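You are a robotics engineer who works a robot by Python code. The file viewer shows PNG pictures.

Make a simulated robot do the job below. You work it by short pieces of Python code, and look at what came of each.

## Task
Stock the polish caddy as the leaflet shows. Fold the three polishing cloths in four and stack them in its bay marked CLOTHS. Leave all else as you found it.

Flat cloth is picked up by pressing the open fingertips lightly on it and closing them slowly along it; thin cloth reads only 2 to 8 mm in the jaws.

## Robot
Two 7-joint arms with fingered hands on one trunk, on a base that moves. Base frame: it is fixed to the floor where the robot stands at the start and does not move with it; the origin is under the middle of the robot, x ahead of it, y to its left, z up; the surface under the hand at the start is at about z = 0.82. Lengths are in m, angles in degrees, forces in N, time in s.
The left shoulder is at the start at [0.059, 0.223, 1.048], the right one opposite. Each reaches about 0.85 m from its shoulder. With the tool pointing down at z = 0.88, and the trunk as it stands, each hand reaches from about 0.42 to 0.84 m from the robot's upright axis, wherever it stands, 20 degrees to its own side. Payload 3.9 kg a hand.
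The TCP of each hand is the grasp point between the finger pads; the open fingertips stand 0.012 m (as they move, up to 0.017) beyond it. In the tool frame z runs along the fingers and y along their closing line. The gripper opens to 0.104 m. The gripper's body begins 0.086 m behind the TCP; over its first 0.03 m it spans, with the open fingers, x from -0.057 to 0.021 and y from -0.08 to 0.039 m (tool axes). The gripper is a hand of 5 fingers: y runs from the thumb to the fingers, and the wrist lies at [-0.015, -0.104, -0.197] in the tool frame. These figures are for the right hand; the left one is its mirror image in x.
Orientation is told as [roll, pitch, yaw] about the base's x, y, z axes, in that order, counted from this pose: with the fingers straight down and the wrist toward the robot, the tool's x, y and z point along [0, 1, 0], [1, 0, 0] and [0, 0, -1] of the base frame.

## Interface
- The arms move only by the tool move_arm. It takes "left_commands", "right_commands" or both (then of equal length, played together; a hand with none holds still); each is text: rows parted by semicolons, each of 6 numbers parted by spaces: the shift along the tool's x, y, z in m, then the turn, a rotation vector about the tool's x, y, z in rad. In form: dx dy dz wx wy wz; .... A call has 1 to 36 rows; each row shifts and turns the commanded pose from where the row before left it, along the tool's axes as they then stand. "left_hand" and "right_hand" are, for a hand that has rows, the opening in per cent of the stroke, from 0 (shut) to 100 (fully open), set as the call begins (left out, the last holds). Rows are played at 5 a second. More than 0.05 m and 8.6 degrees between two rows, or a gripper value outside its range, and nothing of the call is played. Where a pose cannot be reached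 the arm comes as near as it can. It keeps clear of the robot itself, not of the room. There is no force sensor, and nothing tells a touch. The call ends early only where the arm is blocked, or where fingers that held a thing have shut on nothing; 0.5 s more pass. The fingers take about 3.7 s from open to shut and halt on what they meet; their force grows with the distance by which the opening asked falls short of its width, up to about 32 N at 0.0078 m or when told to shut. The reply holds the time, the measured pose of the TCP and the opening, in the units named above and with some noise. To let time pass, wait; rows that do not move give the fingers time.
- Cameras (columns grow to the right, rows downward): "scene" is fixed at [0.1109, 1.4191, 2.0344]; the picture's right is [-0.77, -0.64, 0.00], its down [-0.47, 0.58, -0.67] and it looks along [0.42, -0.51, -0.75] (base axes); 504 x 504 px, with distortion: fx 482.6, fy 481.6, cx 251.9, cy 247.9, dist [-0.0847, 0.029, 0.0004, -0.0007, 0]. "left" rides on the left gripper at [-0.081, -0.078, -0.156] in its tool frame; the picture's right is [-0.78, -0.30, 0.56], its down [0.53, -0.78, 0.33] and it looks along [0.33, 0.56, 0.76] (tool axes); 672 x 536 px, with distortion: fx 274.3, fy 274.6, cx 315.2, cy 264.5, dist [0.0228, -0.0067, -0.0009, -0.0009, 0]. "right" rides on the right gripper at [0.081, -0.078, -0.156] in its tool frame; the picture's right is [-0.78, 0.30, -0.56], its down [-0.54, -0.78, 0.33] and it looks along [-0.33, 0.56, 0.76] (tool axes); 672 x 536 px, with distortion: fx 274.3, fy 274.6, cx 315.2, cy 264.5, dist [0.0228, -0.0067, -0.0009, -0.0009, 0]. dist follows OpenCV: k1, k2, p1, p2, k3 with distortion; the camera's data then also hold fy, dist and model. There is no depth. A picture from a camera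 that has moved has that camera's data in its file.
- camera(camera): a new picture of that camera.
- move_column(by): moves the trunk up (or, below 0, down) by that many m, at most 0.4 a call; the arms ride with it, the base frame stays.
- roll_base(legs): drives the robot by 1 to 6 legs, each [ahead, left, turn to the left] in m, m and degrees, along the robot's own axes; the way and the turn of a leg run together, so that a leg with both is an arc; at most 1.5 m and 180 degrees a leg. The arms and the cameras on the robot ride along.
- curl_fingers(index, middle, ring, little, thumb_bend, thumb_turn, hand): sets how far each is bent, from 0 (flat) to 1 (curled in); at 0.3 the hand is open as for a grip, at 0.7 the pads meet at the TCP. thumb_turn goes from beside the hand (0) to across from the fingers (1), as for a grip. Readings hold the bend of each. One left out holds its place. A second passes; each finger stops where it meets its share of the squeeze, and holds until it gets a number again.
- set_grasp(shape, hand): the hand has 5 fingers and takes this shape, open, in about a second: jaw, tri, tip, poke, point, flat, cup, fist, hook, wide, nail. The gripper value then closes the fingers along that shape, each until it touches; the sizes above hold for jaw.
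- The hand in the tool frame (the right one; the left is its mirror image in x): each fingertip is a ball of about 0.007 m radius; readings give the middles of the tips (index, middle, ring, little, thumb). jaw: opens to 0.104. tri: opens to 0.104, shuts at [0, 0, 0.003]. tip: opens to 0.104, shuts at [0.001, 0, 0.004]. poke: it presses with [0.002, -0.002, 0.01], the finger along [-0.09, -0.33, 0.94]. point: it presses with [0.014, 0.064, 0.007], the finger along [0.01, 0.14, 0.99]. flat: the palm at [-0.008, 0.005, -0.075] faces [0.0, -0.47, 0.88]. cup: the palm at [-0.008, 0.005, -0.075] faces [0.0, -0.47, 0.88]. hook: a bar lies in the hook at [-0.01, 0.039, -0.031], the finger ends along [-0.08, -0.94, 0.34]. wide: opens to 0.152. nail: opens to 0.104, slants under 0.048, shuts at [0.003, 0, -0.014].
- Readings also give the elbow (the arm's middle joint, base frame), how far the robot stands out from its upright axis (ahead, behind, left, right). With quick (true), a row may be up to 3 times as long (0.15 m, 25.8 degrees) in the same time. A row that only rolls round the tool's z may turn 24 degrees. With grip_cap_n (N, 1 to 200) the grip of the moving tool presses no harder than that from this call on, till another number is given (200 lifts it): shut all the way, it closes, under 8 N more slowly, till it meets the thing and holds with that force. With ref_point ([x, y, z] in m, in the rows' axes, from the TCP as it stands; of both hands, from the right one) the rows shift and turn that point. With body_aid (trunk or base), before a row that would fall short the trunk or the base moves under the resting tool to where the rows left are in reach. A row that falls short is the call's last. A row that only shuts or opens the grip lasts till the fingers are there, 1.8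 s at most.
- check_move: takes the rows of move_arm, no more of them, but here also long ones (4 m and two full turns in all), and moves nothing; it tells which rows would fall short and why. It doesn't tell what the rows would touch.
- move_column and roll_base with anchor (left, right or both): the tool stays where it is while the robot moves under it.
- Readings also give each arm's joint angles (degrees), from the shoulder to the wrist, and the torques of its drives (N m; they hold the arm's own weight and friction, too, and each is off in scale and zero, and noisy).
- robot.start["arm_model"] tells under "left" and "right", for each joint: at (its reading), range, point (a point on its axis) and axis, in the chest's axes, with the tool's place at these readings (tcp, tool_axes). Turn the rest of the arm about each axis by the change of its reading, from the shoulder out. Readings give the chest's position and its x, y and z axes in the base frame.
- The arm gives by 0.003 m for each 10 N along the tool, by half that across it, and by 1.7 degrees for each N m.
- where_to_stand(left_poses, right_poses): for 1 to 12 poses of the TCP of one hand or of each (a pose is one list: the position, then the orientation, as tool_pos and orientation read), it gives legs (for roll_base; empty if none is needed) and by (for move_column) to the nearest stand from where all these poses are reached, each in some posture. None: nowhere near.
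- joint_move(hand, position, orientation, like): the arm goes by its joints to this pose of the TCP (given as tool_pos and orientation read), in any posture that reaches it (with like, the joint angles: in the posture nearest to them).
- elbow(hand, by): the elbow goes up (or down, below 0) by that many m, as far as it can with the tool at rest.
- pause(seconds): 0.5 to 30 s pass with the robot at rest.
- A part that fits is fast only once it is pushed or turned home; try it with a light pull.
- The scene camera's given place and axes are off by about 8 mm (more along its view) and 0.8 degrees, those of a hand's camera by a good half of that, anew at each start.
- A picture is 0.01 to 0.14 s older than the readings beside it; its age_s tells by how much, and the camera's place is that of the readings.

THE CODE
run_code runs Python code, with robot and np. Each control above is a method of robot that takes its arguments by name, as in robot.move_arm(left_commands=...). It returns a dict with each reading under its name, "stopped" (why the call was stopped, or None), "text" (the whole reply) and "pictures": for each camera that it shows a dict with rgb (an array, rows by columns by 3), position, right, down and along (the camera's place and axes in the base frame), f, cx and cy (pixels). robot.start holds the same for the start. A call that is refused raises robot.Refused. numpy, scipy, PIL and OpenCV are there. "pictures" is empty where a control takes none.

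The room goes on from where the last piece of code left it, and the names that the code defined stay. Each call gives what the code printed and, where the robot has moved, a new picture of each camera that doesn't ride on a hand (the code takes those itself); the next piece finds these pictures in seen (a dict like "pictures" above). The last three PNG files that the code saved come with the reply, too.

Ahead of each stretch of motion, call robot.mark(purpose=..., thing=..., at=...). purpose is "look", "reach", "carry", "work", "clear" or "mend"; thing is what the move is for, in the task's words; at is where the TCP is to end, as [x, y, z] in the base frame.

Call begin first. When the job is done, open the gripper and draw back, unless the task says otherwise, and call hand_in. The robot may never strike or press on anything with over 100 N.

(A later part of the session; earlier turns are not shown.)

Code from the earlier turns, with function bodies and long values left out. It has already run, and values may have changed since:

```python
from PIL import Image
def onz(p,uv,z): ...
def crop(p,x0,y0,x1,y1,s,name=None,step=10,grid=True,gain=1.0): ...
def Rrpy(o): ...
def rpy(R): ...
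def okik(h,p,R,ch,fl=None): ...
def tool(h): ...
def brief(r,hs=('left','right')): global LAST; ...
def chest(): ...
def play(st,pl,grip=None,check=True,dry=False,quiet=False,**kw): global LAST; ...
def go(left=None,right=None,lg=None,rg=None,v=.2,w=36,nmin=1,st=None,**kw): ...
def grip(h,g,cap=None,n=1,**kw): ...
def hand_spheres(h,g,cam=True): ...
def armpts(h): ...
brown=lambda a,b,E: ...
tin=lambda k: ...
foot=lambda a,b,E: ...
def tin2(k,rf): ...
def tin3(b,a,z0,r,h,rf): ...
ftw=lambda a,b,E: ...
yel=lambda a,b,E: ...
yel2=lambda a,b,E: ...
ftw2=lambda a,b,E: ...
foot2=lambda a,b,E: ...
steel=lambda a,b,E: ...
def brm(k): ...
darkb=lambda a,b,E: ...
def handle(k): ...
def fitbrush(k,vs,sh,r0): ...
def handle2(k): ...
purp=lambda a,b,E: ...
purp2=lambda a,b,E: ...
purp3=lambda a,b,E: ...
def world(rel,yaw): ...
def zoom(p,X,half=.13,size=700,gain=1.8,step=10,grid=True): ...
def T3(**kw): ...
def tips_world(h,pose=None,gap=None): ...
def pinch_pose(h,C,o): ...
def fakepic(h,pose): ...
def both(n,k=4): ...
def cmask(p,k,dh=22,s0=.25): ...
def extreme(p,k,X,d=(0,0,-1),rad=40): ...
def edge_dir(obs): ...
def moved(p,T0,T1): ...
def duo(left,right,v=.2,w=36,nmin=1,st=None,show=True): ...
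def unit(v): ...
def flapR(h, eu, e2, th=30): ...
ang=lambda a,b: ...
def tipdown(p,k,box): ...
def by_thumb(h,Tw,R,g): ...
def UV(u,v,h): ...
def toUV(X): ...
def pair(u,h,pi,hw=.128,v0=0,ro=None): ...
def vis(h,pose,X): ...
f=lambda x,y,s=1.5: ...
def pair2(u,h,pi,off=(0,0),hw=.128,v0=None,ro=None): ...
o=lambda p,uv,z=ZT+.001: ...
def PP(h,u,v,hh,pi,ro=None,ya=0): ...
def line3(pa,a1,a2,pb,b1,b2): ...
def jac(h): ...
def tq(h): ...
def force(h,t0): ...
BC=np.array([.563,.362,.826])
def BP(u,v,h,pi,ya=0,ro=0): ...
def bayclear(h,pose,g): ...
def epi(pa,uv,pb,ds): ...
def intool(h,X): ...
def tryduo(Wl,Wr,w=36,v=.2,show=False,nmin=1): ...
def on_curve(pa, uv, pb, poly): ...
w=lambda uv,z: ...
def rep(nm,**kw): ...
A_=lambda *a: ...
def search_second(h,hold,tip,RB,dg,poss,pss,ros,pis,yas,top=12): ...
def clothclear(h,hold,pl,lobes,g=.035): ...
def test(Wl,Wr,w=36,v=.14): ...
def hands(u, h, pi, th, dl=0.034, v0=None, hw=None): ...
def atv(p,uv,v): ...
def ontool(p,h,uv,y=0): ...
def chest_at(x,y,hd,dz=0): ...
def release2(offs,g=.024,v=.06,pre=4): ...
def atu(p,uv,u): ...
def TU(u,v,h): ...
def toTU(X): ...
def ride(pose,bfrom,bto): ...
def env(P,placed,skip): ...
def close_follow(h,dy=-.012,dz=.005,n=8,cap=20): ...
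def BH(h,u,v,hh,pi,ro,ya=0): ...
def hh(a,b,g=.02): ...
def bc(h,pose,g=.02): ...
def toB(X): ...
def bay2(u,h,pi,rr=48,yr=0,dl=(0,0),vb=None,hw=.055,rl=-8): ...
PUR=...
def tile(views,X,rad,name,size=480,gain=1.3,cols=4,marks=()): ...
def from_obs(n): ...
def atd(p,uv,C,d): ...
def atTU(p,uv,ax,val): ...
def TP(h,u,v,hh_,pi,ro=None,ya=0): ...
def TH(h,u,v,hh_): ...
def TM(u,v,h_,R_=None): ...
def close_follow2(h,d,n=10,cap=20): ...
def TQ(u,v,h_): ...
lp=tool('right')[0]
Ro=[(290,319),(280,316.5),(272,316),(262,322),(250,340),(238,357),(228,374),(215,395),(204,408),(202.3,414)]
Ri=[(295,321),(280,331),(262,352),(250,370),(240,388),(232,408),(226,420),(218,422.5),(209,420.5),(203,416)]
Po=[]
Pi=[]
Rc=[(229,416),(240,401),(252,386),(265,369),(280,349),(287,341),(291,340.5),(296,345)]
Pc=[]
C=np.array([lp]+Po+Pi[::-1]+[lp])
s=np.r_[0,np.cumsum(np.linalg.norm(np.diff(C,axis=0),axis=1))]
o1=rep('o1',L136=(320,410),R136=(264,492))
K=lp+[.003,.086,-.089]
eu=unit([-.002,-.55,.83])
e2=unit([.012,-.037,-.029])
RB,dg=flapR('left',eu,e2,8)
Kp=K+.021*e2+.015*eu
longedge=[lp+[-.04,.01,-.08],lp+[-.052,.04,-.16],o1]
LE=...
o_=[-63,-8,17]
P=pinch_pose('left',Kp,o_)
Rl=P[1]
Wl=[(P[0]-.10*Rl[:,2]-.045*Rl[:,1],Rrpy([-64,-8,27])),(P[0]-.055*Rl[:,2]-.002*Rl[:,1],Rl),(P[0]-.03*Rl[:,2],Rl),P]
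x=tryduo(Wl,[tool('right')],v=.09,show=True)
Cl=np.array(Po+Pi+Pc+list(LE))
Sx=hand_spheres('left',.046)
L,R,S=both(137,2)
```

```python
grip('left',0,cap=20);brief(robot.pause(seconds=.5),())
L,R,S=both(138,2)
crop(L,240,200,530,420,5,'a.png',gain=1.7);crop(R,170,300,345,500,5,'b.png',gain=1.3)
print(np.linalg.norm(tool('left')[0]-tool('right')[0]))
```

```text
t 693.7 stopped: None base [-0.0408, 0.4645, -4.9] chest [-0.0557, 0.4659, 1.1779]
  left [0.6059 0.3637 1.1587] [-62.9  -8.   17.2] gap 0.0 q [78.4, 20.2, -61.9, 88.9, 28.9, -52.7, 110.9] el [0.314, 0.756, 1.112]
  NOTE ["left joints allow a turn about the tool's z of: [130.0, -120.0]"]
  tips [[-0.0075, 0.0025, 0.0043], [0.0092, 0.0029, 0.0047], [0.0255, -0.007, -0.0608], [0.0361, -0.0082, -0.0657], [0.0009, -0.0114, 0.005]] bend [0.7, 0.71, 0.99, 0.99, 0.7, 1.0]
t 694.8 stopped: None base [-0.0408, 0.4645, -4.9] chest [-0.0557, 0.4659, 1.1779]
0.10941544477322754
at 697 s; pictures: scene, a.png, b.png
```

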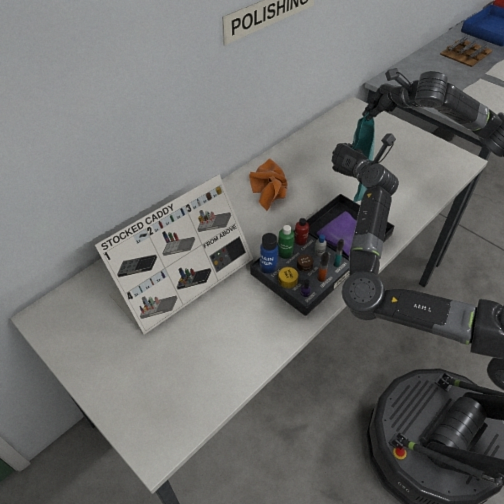

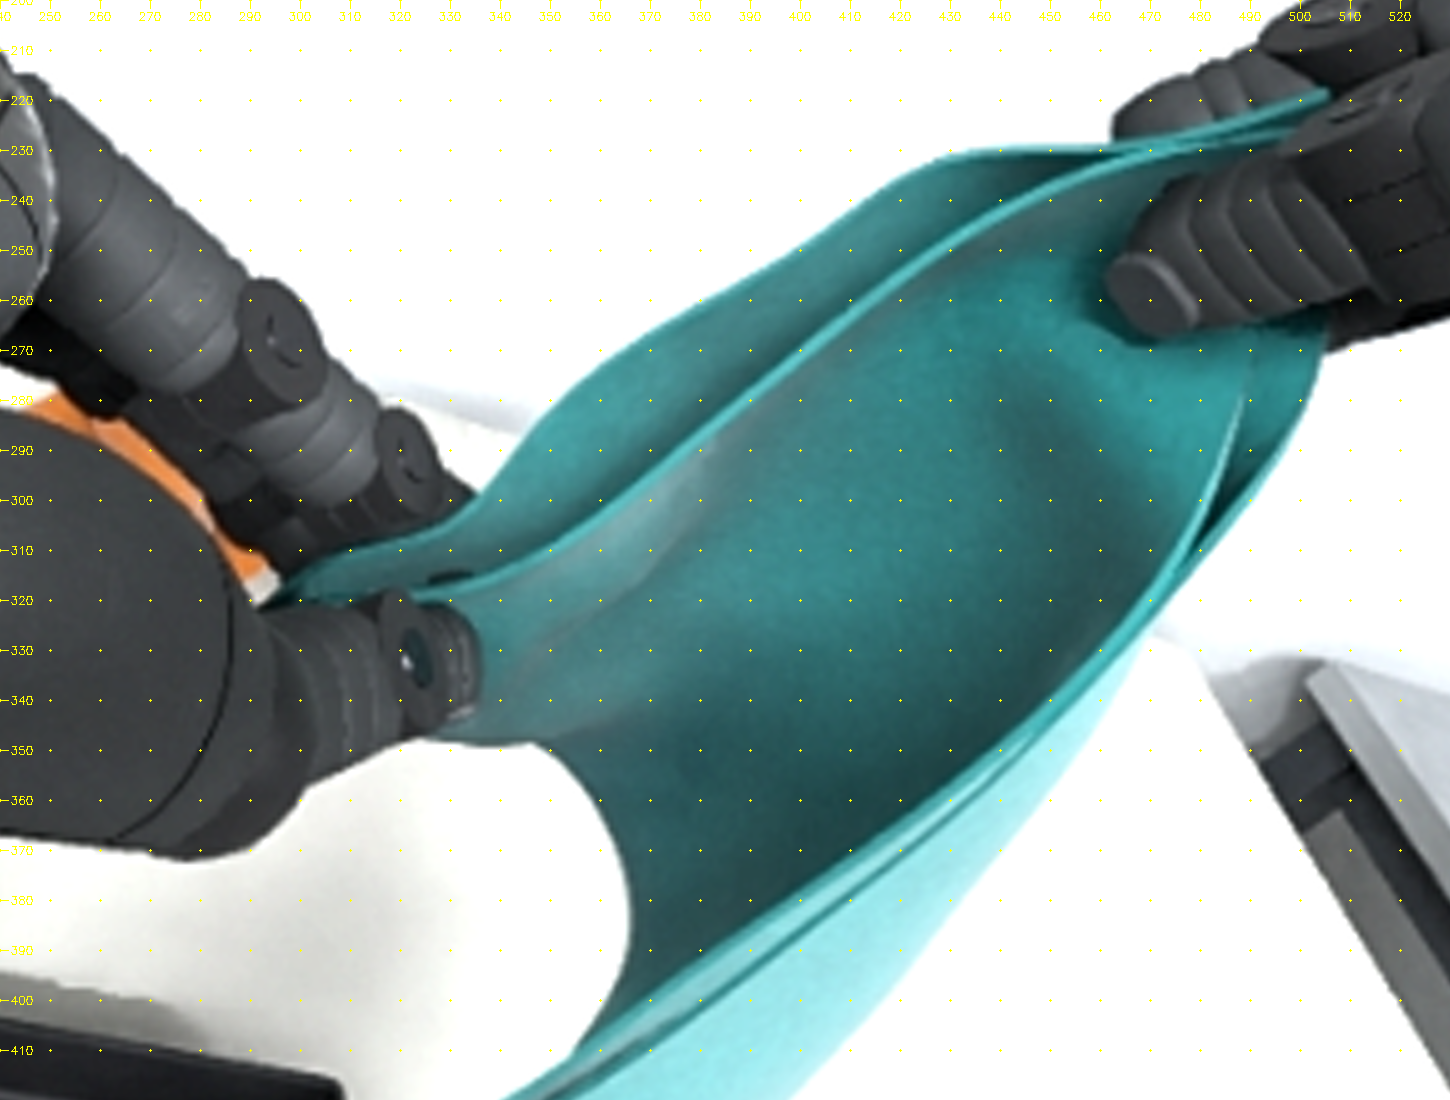

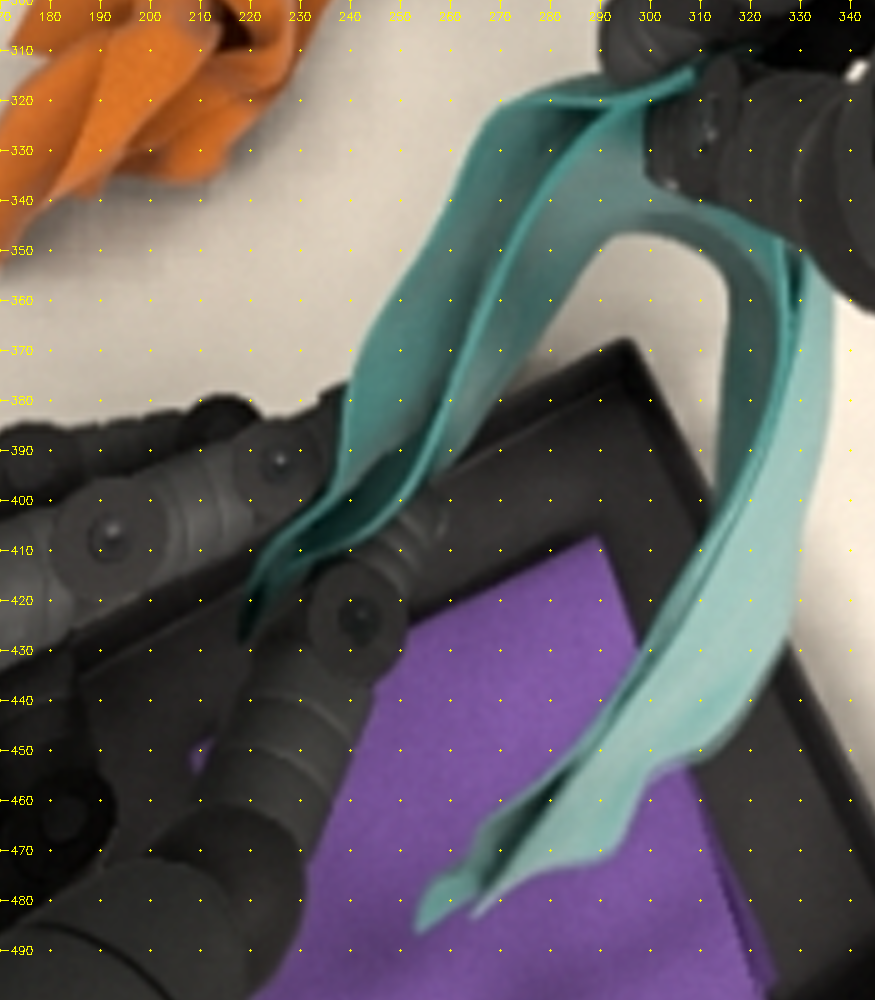

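```python
VB=.005
EL,ER=bay2(-.075,.34,-5,hw=.054)
Wl=[((.555,.397,1.162),[-38,-7,8]),EL];Wr=[((.547,.303,1.208),[40,-5,-28]),ER]
x=tryduo(Wl,Wr,w=30,v=.12,show=True)
print([bc('left',q,0) for q in x[1]['left']][::3])
```

```text
dist [109, 108, 108, 108, 108, 108, 109, 109, 110, 110, 111, 111]
clear 53 rows 12
{'left': [30, 30, 30, 30, 30, 30, 30, 30, 30, 30, 30, 30], 'right': [28, 30, 30, 30, 30, 30, 30, 30, 30, 30, 30, 30]}
ok rows 12 dist 0.108 0.111
[('items', 193), ('items', 198), ('items', 203), ('items', 200)]
at 697 s; pictures: scene
```

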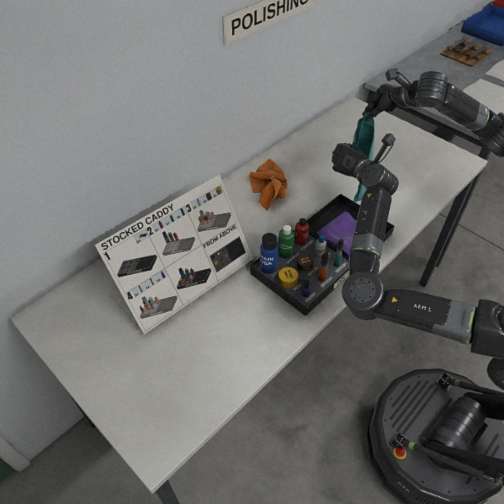

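```python
robot.mark(purpose='carry',thing='half-folded teal cloth to the CLOTHS bay',at=EL[0].round(3).tolist())
play(*x);brief(robot.pause(seconds=2),())
L,R,S=both(139,3)
Image.fromarray(np.hstack([crop(L,260,200,600,460,2.8,None,step=20,gain=1.4),crop(R,120,260,460,520,2.8,None,step=20,gain=1.3)])).save('a.png')
crop(S,320,120,440,270,7,'c.png',gain=1.4)
```

```text
t 700.4 stopped: None base [-0.0408, 0.4645, -4.9] chest [-0.0566, 0.4651, 1.1787]
  left [0.493  0.4279 1.1693] [-7.9 -5.  -5.1] gap 0.0 q [102.8, 20.4, -71.7, 93.4, 63.3, -91.0, 71.2] el [0.314, 0.756, 1.242]
  right [0.4839 0.3178 1.1681] [47.9 -5.2 -4.8] gap 0.0 q [73.9, 46.5, -45.5, 106.3, 74.4, -62.4, 67.8] el [0.171, -0.005, 1.117]
  NOTE ["left joints allow a turn about the tool's z of: [140.0, -100.0]", "right joints allow a turn about the tool's z of: [160.0, -150.0]"]
t 703.0 stopped: None base [-0.0408, 0.4645, -4.9] chest [-0.0567, 0.4651, 1.1787]
at 703 s; pictures: scene, a.png, c.png
```

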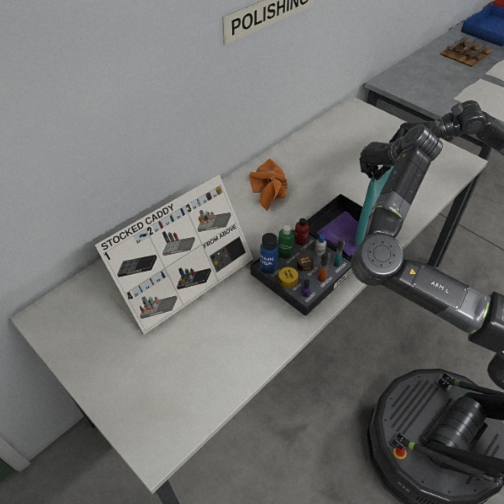

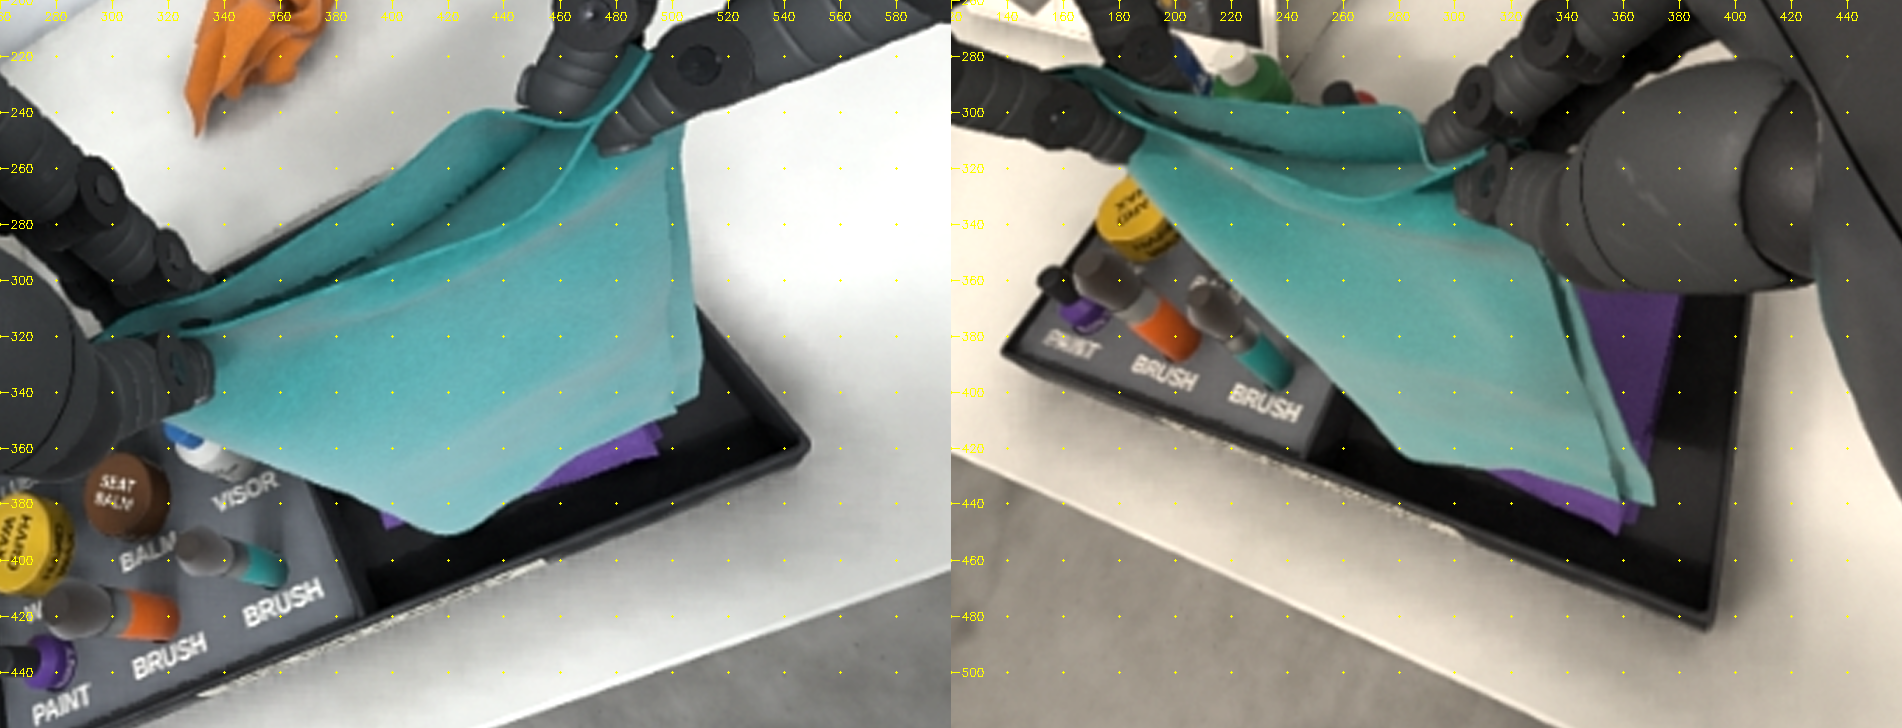

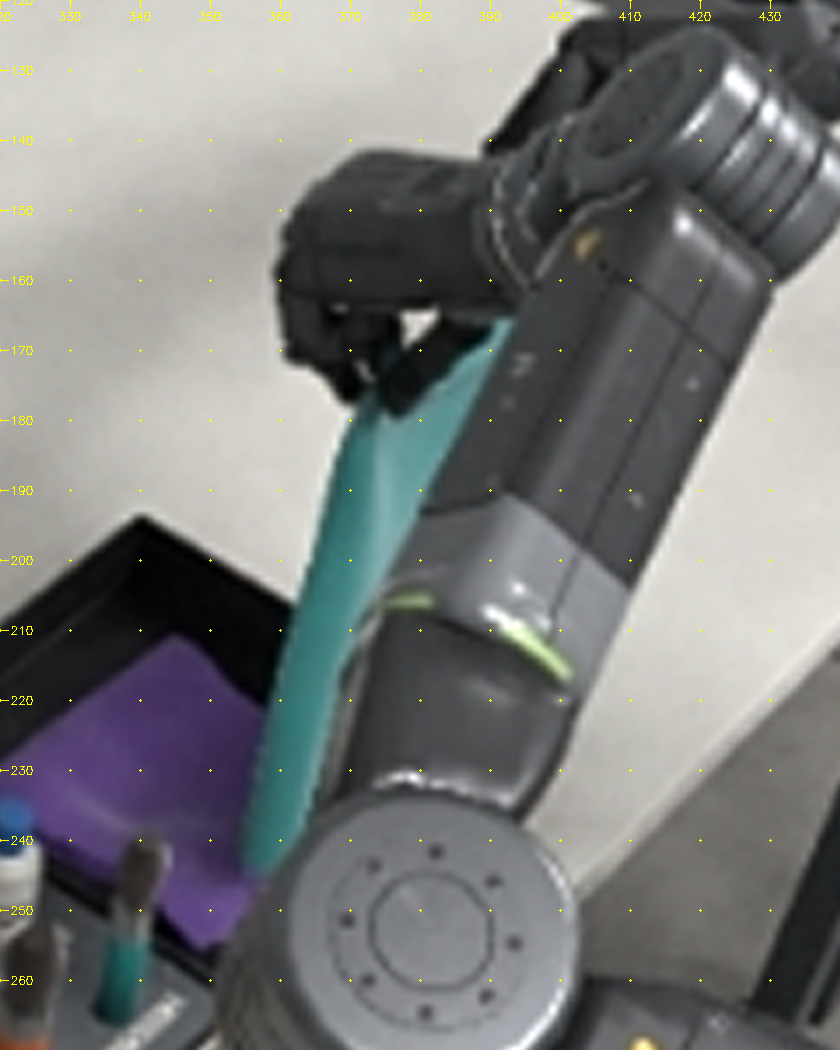

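```python
print('inner R corner',toB(T3(L139=(501.5,347),R139=(362,438))),'outer',toB(T3(L139=(509.5,341),R139=(371.5,440.5))))
print('crease corner',toB(T3(L139=(420,391),R139=(287,425),S139=(357.5,245))))
for z in(.06,.07): print(z,'L',[toB(onz(L,np.array(uv,float),BC[2]+z)).round(3).tolist() for uv in[(408,387),(420,391),(432,387),(452,372),(475,359)]],'R',[toB(onz(R,np.array(uv,float),BC[2]+z)).round(3).tolist() for uv in[(281,421),(290,425),(315,427),(340,432)]])
print('purple',toB(T3(L139=(397.5,388.5),R139=(268,413)))) if 0 else None
print(toB(tool('left')[0]),toB(tool('right')[0]),PUR)
```

```text
[0.4736 0.3004 0.8928] [[-0.6, -0.8], [-0.2, 1.0]]
[0.4745 0.2879 0.892 ] [[-0.1, -0.1], [-0.0, 0.1]]
inner R corner [-0.0837 -0.0692  0.0668] outer [-0.0817 -0.0815  0.066 ]
[0.4798 0.4187 0.8672] [[0.5, -3.6], [-1.5, -5.3], [2.5, 1.9]]
crease corner [-0.0878  0.0492  0.0412]
0.06 L [[-0.085, 0.063, 0.06], [-0.095, 0.05, 0.06], [-0.096, 0.033, 0.06], [-0.088, -0.0, 0.06], [-0.085, -0.034, 0.06]] R [[-0.094, 0.048, 0.06], [-0.095, 0.033, 0.06], [-0.087, -0.003, 0.06], [-0.083, -0.038, 0.06]]
0.07 L [[-0.086, 0.061, 0.07], [-0.096, 0.049, 0.07], [-0.098, 0.032, 0.07], [-0.09, 0.0, 0.07], [-0.086, -0.034, 0.07]] R [[-0.096, 0.045, 0.07], [-0.097, 0.03, 0.07], [-0.089, -0.005, 0.07], [-0.085, -0.04, 0.07]]
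[-0.0755  0.0596  0.3433] [-0.0749 -0.0508  0.342 ] [array([-0.0706,  0.0852,  0.0131]), array([0.0662, 0.0732, 0.0104]), array([ 0.0567, -0.0735,  0.0169]), array([-0.0869, -0.0604,  0.0012])]
at 703 s; pictures: none, as the robot has not moved
```

```python
VB=.015
way=[(-.072,.305,-4),(-.062,.286,-3),(-.036,.272,-2),(-.008,.255,0),(.05,.2,0),(.10,.142,0)]
Wl,Wr=map(list,zip(*[bay2(*w_,dl=(.003,.001),hw=.054) for w_ in way]))
x=tryduo(Wl,Wr,v=.07,show=True);print(min(bc('left',q,0)[1] for q in x[1]['left']),min(bc('right',q,0)[1] for q in x[1]['right']))
print(bayclear('left',BH('left',-.05,.068,.04,-18,-8),.024),bayclear('right',BH('right',-.055,-.04,.04,-18,23,20),.024))
```

```text
dist [111, 111, 111, 111, 111, 111, 111, 111, 111, 111, 111, 111, 111, 111, 111, 111, 111, 111, 111, 111, 111, 111]
clear 60 rows 22
{'left': [30, 30, 30, 30, 30, 30, 30, 30, 30, 30, 30, 30, 30, 30, 30, 30, 30, 30, 30, 29, 27, 26], 'right': [30, 30, 30, 30, 30, 30, 30, 30, 30, 30, 30, 30, 30, 30, 30, 30, 30, 30, 30, 30, 30, 30]}
ok rows 22 dist 0.111 0.111
58 87
{'front': 20, 'back': 120, 'right': 162, 'deck': 22, 'floor': 27, 'items': 3} {'front': 20, 'back': 117, 'right': 20, 'deck': 129, 'floor': 27, 'items': 158}
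at 703 s; pictures: scene
```

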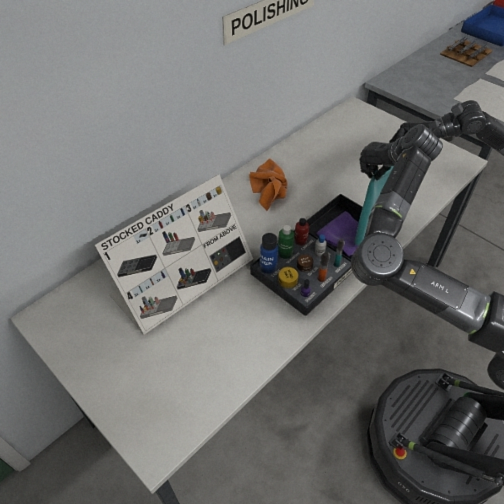

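```python
VB=.011
Wl,Wr=map(list,zip(*[bay2(*w_,dl=(.003,.001),hw=.054) for w_ in way]))
x=tryduo(Wl,Wr,v=.07)
for rl,rr in((-8,23),(-4,27),(0,30)):
    a=BH('left',-.05,.064,.04,-18,rl);b_=BH('right',-.055,-.044,.04,-18,rr,20);print(rl,rr,bc('left',a,.024),bc('right',b_,.024),hh(a,b_,.024))
robot.mark(purpose='work',thing='lay the teal cloth on the purple one in the CLOTHS bay for its second fold',at=Wl[-1][0].round(3).tolist())
play(*x);brief(robot.pause(seconds=.5),())
L,R,S=both(140,3)
Image.fromarray(np.hstack([crop(L,0,0,672,536,1.4,None,grid=False,gain=1.3),crop(R,0,0,672,536,1.4,None,grid=False,gain=1.3)])).save('a.png')
crop(S,300,160,410,290,8,'c.png',gain=1.4)
```

```text
ok rows 22 dist 0.111 0.111
-8 23 ('items', 7) ('right', 18) 28
-4 27 ('items', 14) ('right', 14) 29
0 30 ('front', 20) ('right', 11) 27
t 708.4 stopped: None base [-0.0408, 0.4645, -4.9] chest [-0.0552, 0.465, 1.1783]
  left [0.6715 0.4185 0.9721] [-8.   0.1 -5.1] gap 0.0 q [87.0, 2.3, -77.5, 38.9, 59.8, -59.7, 42.3] el [0.325, 0.651, 1.153]
  right [0.6587 0.3069 0.9702] [48.   0.1 -5.3] gap 0.0 q [68.0, 22.0, -48.8, 50.9, 82.9, -47.3, 25.3] el [0.24, 0.108, 1.063]
  NOTE ["left joints allow a turn about the tool's z of: [40.0, -30.0]", "right joints allow a turn about the tool's z of: [60.0, -30.0]"]
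t 709.0 stopped: None base [-0.0408, 0.4645, -4.9] chest [-0.0552, 0.465, 1.1783]
at 709 s; pictures: scene, a.png, c.png
```

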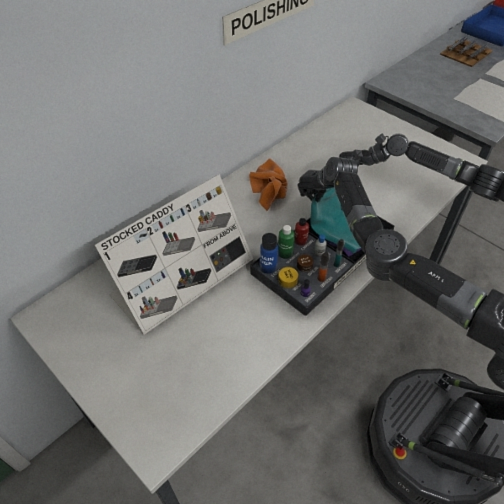

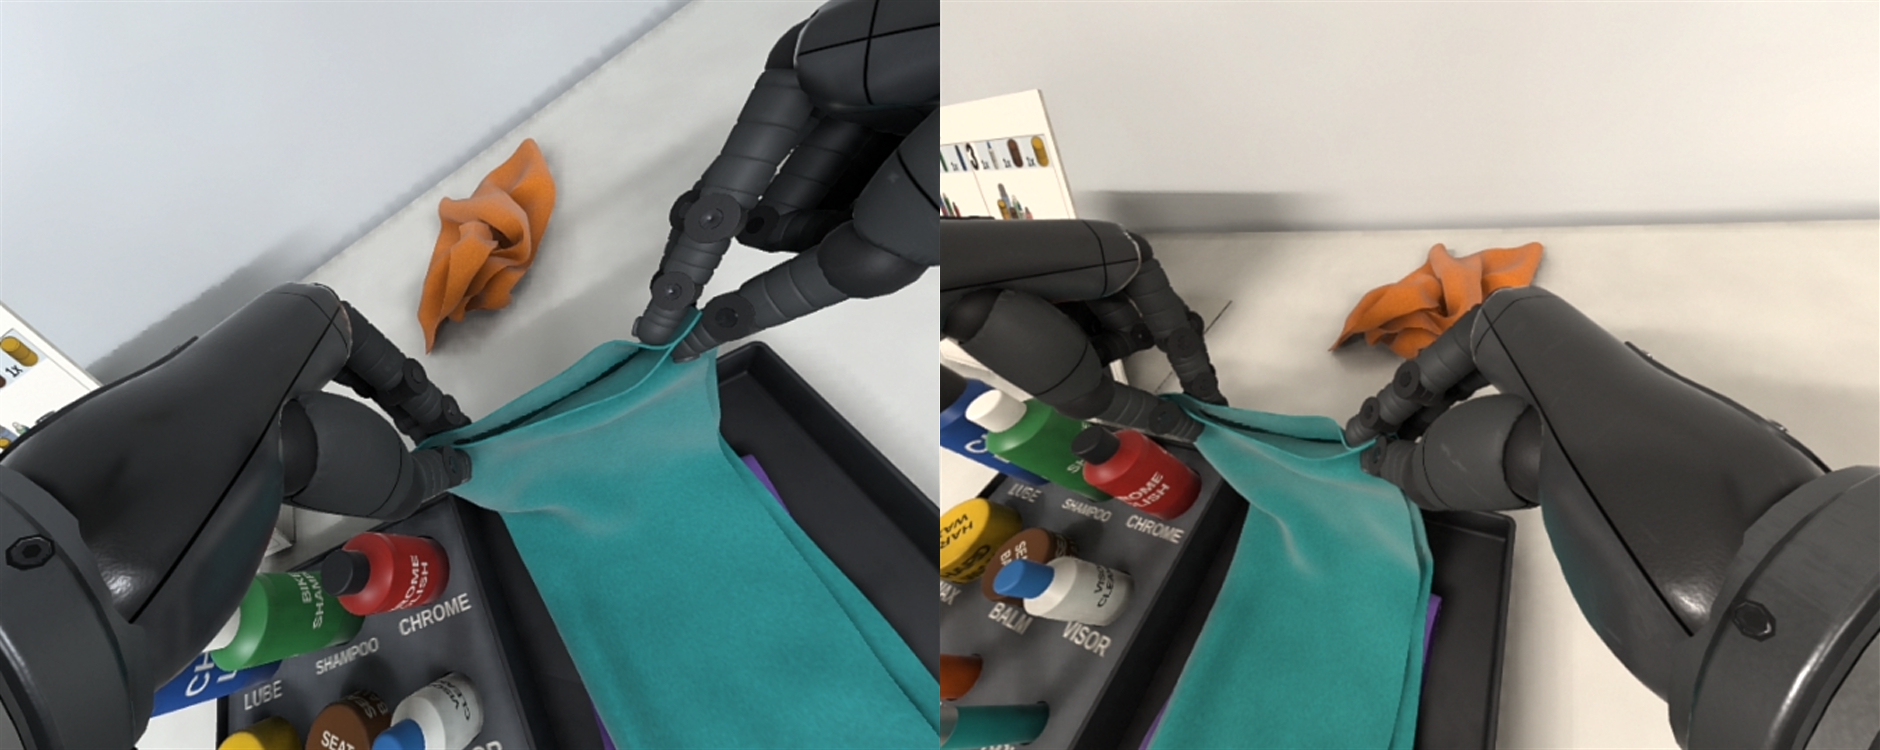

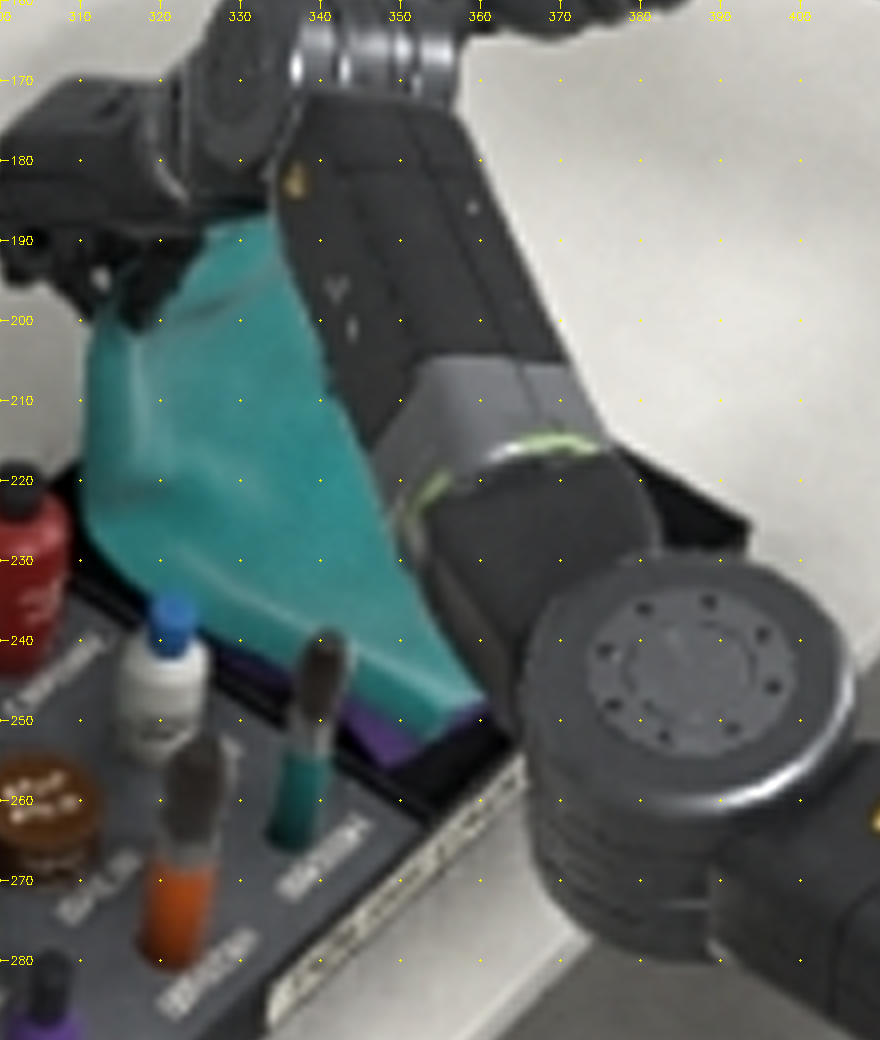

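```python
print(toB(onz(S,np.array([353.5,252.]),BC[2]+.016)))
VB=.008
way=[(.066,.141,-3,45,3),(.022,.12,-9,38,9),(-.012,.09,-14,32,15)]
Wl,Wr=map(list,zip(*[bay2(*w_,dl=d,hw=.054,rl=rl) for w_,d,rl in zip(way,[(.002,.001),(.001,.001),(0,.001)],[-8,-7,-6])]))
x=tryduo(Wl,Wr,v=.06,show=True);print(min(bc('left',q,0)[1] for q in x[1]['left']),min(bc('right',q,0)[1] for q in x[1]['right']))
robot.mark(purpose='work',thing='fold the teal polishing cloth in four',at=Wl[-1][0].round(3).tolist())
play(*x)
L,R,S=both(141,3)
Image.fromarray(np.hstack([crop(L,280,170,620,470,2.8,None,step=20,gain=1.4),crop(R,80,200,420,500,2.8,None,step=20,gain=1.3)])).save('a.png')
crop(S,300,170,410,290,8,'c.png',gain=1.4)
```

```text
[-0.0756  0.061   0.016 ]
dist [112, 112, 111, 111, 111, 111, 111, 111, 111, 111, 110, 110, 110]
clear 36 rows 13
{'left': [27, 30, 30, 30, 30, 30, 30, 30, 30, 30, 30, 30, 30], 'right': [30, 30, 30, 30, 30, 30, 30, 30, 30, 30, 30, 30, 30]}
ok rows 13 dist 0.11 0.112
30 56
t 712.1 stopped: None base [-0.0408, 0.4645, -4.9] chest [-0.0563, 0.4653, 1.1783]
  left [0.5552 0.4251 0.9201] [ -6.1 -14.   -4.8] gap 0.0 q [78.8, 21.3, -88.6, 91.5, 28.1, -67.9, 83.3] el [0.311, 0.76, 1.106]
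  right [0.5461 0.3155 0.9191] [ 32.1 -14.   10.4] gap 0.0 q [54.1, 38.7, -54.1, 86.4, 71.5, -38.4, 23.9] el [0.163, 0.031, 1.023]
  NOTE ["left joints allow a turn about the tool's z of: [50.0, -110.0]", "right joints allow a turn about the tool's z of: [150.0, -90.0]"]
at 712 s; pictures: scene, a.png, c.png
```

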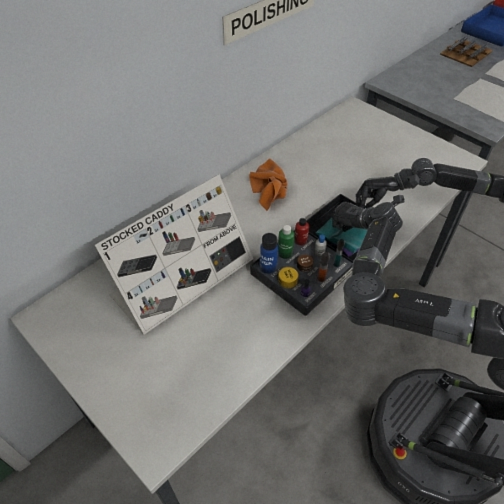

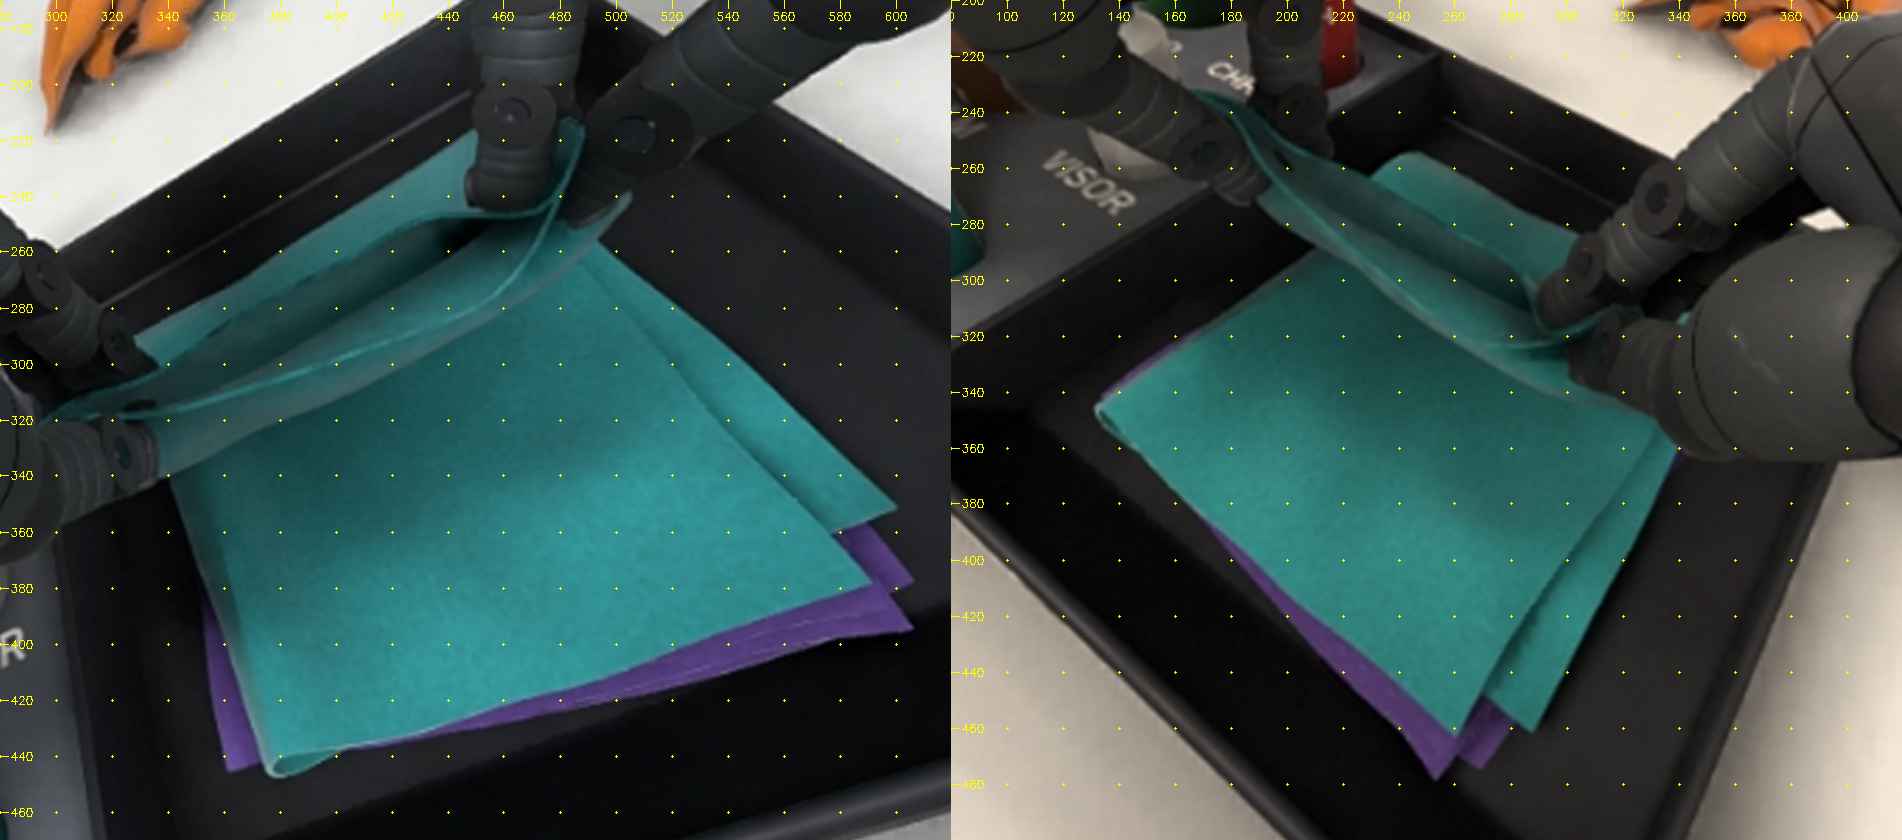

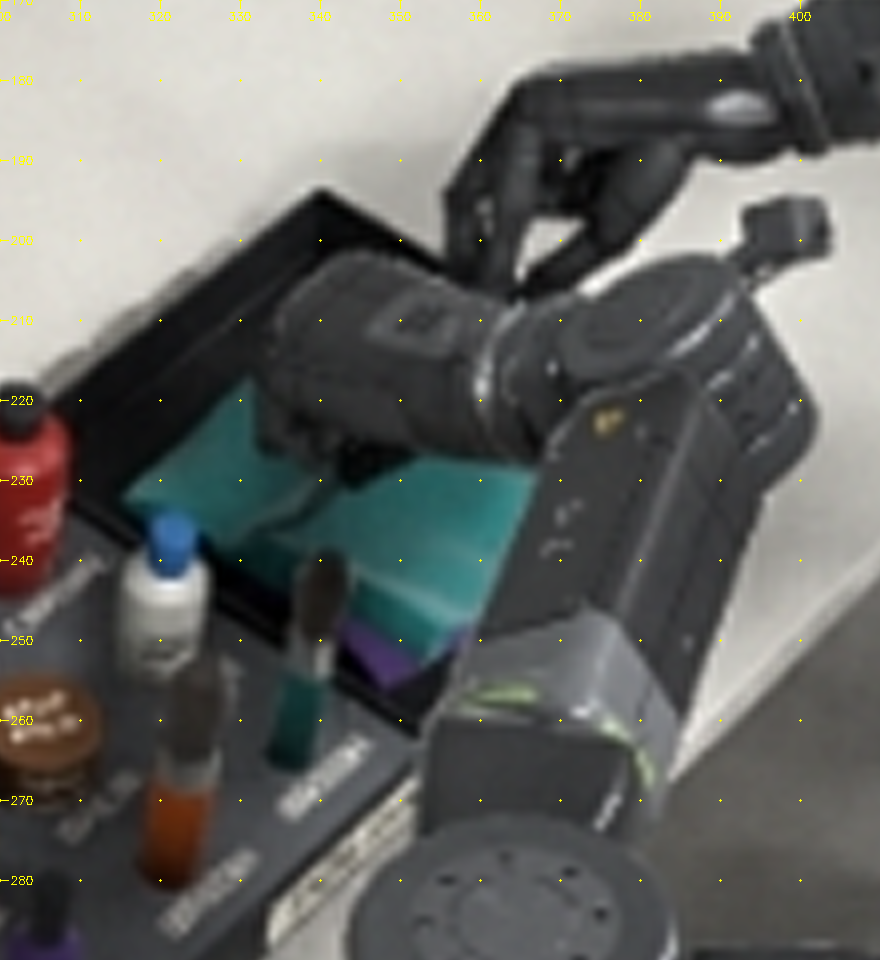

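```python
print('crease corner',toB(T3(L141=(377,445),R141=(132,345))))
print('inner open',toB(T3(L141=(591.5,378),R141=(260,464))),'outer open',toB(T3(L141=(600.5,351),R141=(288,461.5))))
print('purple',toB(T3(L141=(606,395),R141=(253.5,478))),toB(T3(L141=(606,377),R141=(269,474.5))),toB(T3(L141=(362,445),R141=(134,341))))
print('fold L',toB(T3(R141=(246,254.5),S141=(315.5,232))))
print('top edge: K',toB(T3(L141=(297,319),R141=(164,232))),'outer tip',toB(T3(L141=(488,216),R141=(326,311))))
Rp=[(186,247),(200,266),(220,286),(240,303),(262,319),(280,324),(298,319),(310,313)]
for uv in[(335,318.5),(370,310),(410,295),(445,282),(465,268),(476,248)]:
    X,e=on_curve(L,uv,R,Rp);print('inner edge',toB(X),round(e,1))
Rp=[(180,237),(200,252),(230,262),(260,273),(281,284),(287,305),(292,318)]
for uv in[(335,302),(370,281),(410,258),(435,247),(460,246)]:
    X,e=on_curve(L,uv,R,Rp);print('outer edge',toB(X),round(e,1))
for h in('left','right'): p_,R_=tool(h);print(h,toB(p_+R_@[0,0,.0035]))
```

```text
[0.4892 0.4358 0.8587] [[-0.5, -1.0], [-0.6, 0.7]]
crease corner [-0.0799  0.0671  0.0327]
[0.4776 0.3093 0.8337] [[0.5, 0.5], [0.2, -0.5]]
[0.4882 0.2934 0.8303] [[-0.0, -0.0], [-0.0, 0.0]]
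inner open [-0.0805 -0.0599  0.0077] outer open [-0.0686 -0.0749  0.0043]
[0.4695 0.3093 0.8285] [[-0.4, -0.4], [-0.2, 0.4]]
[0.4766 0.3013 0.8265] [[0.2, 0.2], [0.1, -0.2]]
[0.4981 0.4528 0.8389] [[-0.1, -0.2], [-0.1, 0.2]]
purple [-0.0885 -0.0607  0.0025] [-0.0807 -0.068   0.0005] [-0.0726  0.0848  0.0129]
[0.6349 0.4393 0.848 ] [[0.3, -0.3], [0.1, 0.1]]
fold L [0.0649 0.0833 0.022 ]
[0.5345 0.425  0.9457] [[1.1, 1.4], [0.5, -1.4]]
[0.5471 0.3078 0.9228] [[-2.8, -3.3], [-1.4, 3.3]]
top edge: K [-0.0339  0.0602  0.1197] outer tip [-0.0111 -0.0554  0.0968]
inner edge [-0.0227  0.0497  0.0908] 0.2
inner edge [-0.0273  0.0271  0.088 ] 0.1
inner edge [ 0.045   0.0048 -0.0234] 0.1
inner edge [-0.0302 -0.0183  0.083 ] 0.1
inner edge [-0.0417 -0.0272  0.1034] 0.1
inner edge [-0.06   -0.0271  0.1385] 0.2
outer edge [ 0.0996  0.0922 -0.0408] 0.0
outer edge [ 0.0677  0.0331 -0.    ] 0.0
outer edge [ 0.0069 -0.0102  0.0727] 0.2
outer edge [-0.0119 -0.0243  0.0925] 0.2
outer edge [-0.021  -0.0347  0.0938] 0.1
left [-0.0125  0.0618  0.0907]
right [-0.0126 -0.0458  0.0902]
at 712 s; pictures: none, as the robot has not moved
```

```python
print('purple lower: crease corner',toB(T3(L107=(360,431),R107=(130.5,332.5))))
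print('top open',toB(T3(L107=(562.5,381.5),R107=(241,449.5))),'bottom open',toB(T3(L107=(583,365),R107=(262,458))))
tile(['L107','R107','L108','R108','L109','R109'],BC+[-.04,0,.02],.11,'a.png',size=620,cols=3,gain=1.8)
```

```text
[0.4956 0.4404 0.8389] [[-0.3, -0.7], [-0.4, 0.5]]
purple lower: crease corner [-0.074   0.0722  0.0129]
[0.4738 0.3163 0.8258] [[-0.8, -0.9], [-0.5, 0.9]]
[0.4766 0.3012 0.8255] [[-0.7, -0.7], [-0.4, 0.7]]
top open [-0.0849 -0.0533 -0.0002] bottom open [-0.0808 -0.0681 -0.0005]
at 712 s; pictures: a.png
```

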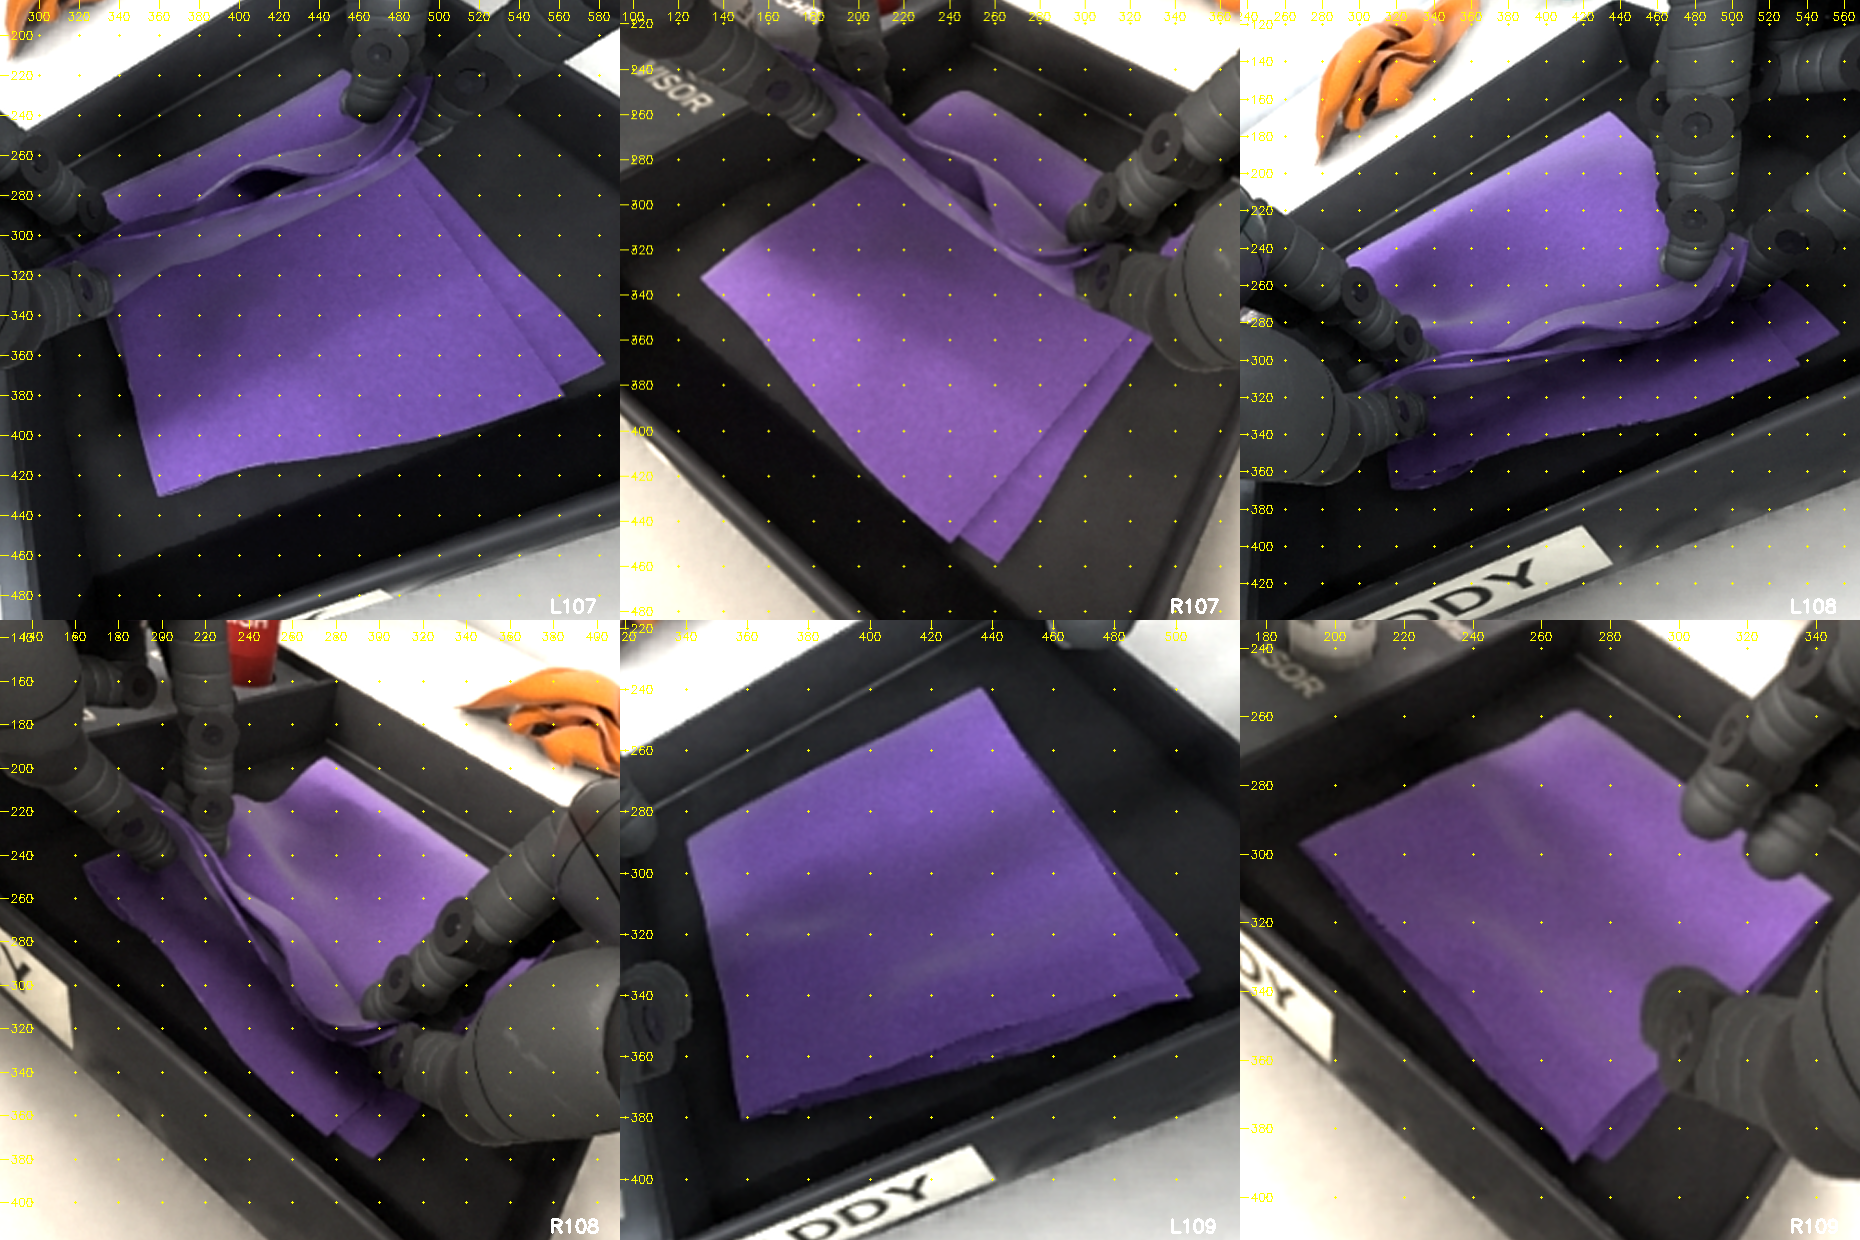

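```python
Wl=[BH('left',-.038,.059,.065,-16,-6),BH('left',-.049,.057,.044,-18,-6)]
Wr=[BH('right',-.035,-.049,.062,-16,28,18),BH('right',-.046,-.051,.038,-18,24,20)]
x=tryduo(Wl,Wr,v=.04,show=True);print(bayclear('left',Wl[-1],.024),bayclear('right',Wr[-1],.024))
robot.mark(purpose='work',thing='fold the teal polishing cloth in four',at=Wl[-1][0].round(3).tolist())
play(*x)
L,R,S=both(142,3)
Image.fromarray(np.hstack([crop(L,260,120,600,420,2.8,None,step=20,gain=1.6),crop(R,100,160,440,460,2.8,None,step=20,gain=1.5)])).save('a.png')
crop(S,300,170,410,290,8,'c.png',gain=1.4)
```

```text
dist [110, 110, 110, 110, 110, 110, 110, 110, 110, 110]
clear 25 rows 10
{'left': [30, 30, 30, 30, 30, 30, 30, 30, 30, 30], 'right': [30, 30, 30, 30, 30, 30, 30, 30, 30, 30]}
ok rows 10 dist 0.11 0.11
{'front': 24, 'back': 121, 'right': 152, 'deck': 31, 'floor': 31, 'items': 17} {'front': 26, 'back': 107, 'right': 13, 'deck': 140, 'floor': 25, 'items': 168}
t 714.6 stopped: None base [-0.0408, 0.4645, -4.9] chest [-0.0568, 0.4652, 1.1788]
  left [0.518  0.423  0.8735] [ -6.  -17.8  -5. ] gap 0.0 q [72.6, 22.2, -92.7, 97.7, 14.9, -70.4, 92.2] el [0.3, 0.766, 1.073]
  right [0.5117 0.3138 0.8677] [ 24.  -17.9  14.7] gap 0.0 q [46.5, 41.7, -55.7, 93.3, 58.9, -32.4, 25.3] el [0.132, 0.02, 1.003]
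  NOTE ["left joints allow a turn about the tool's z of: [360.0, -130.0]", "right joints allow a turn about the tool's z of: [180.0, 0.0]"]
at 715 s; pictures: scene, a.png, c.png
```

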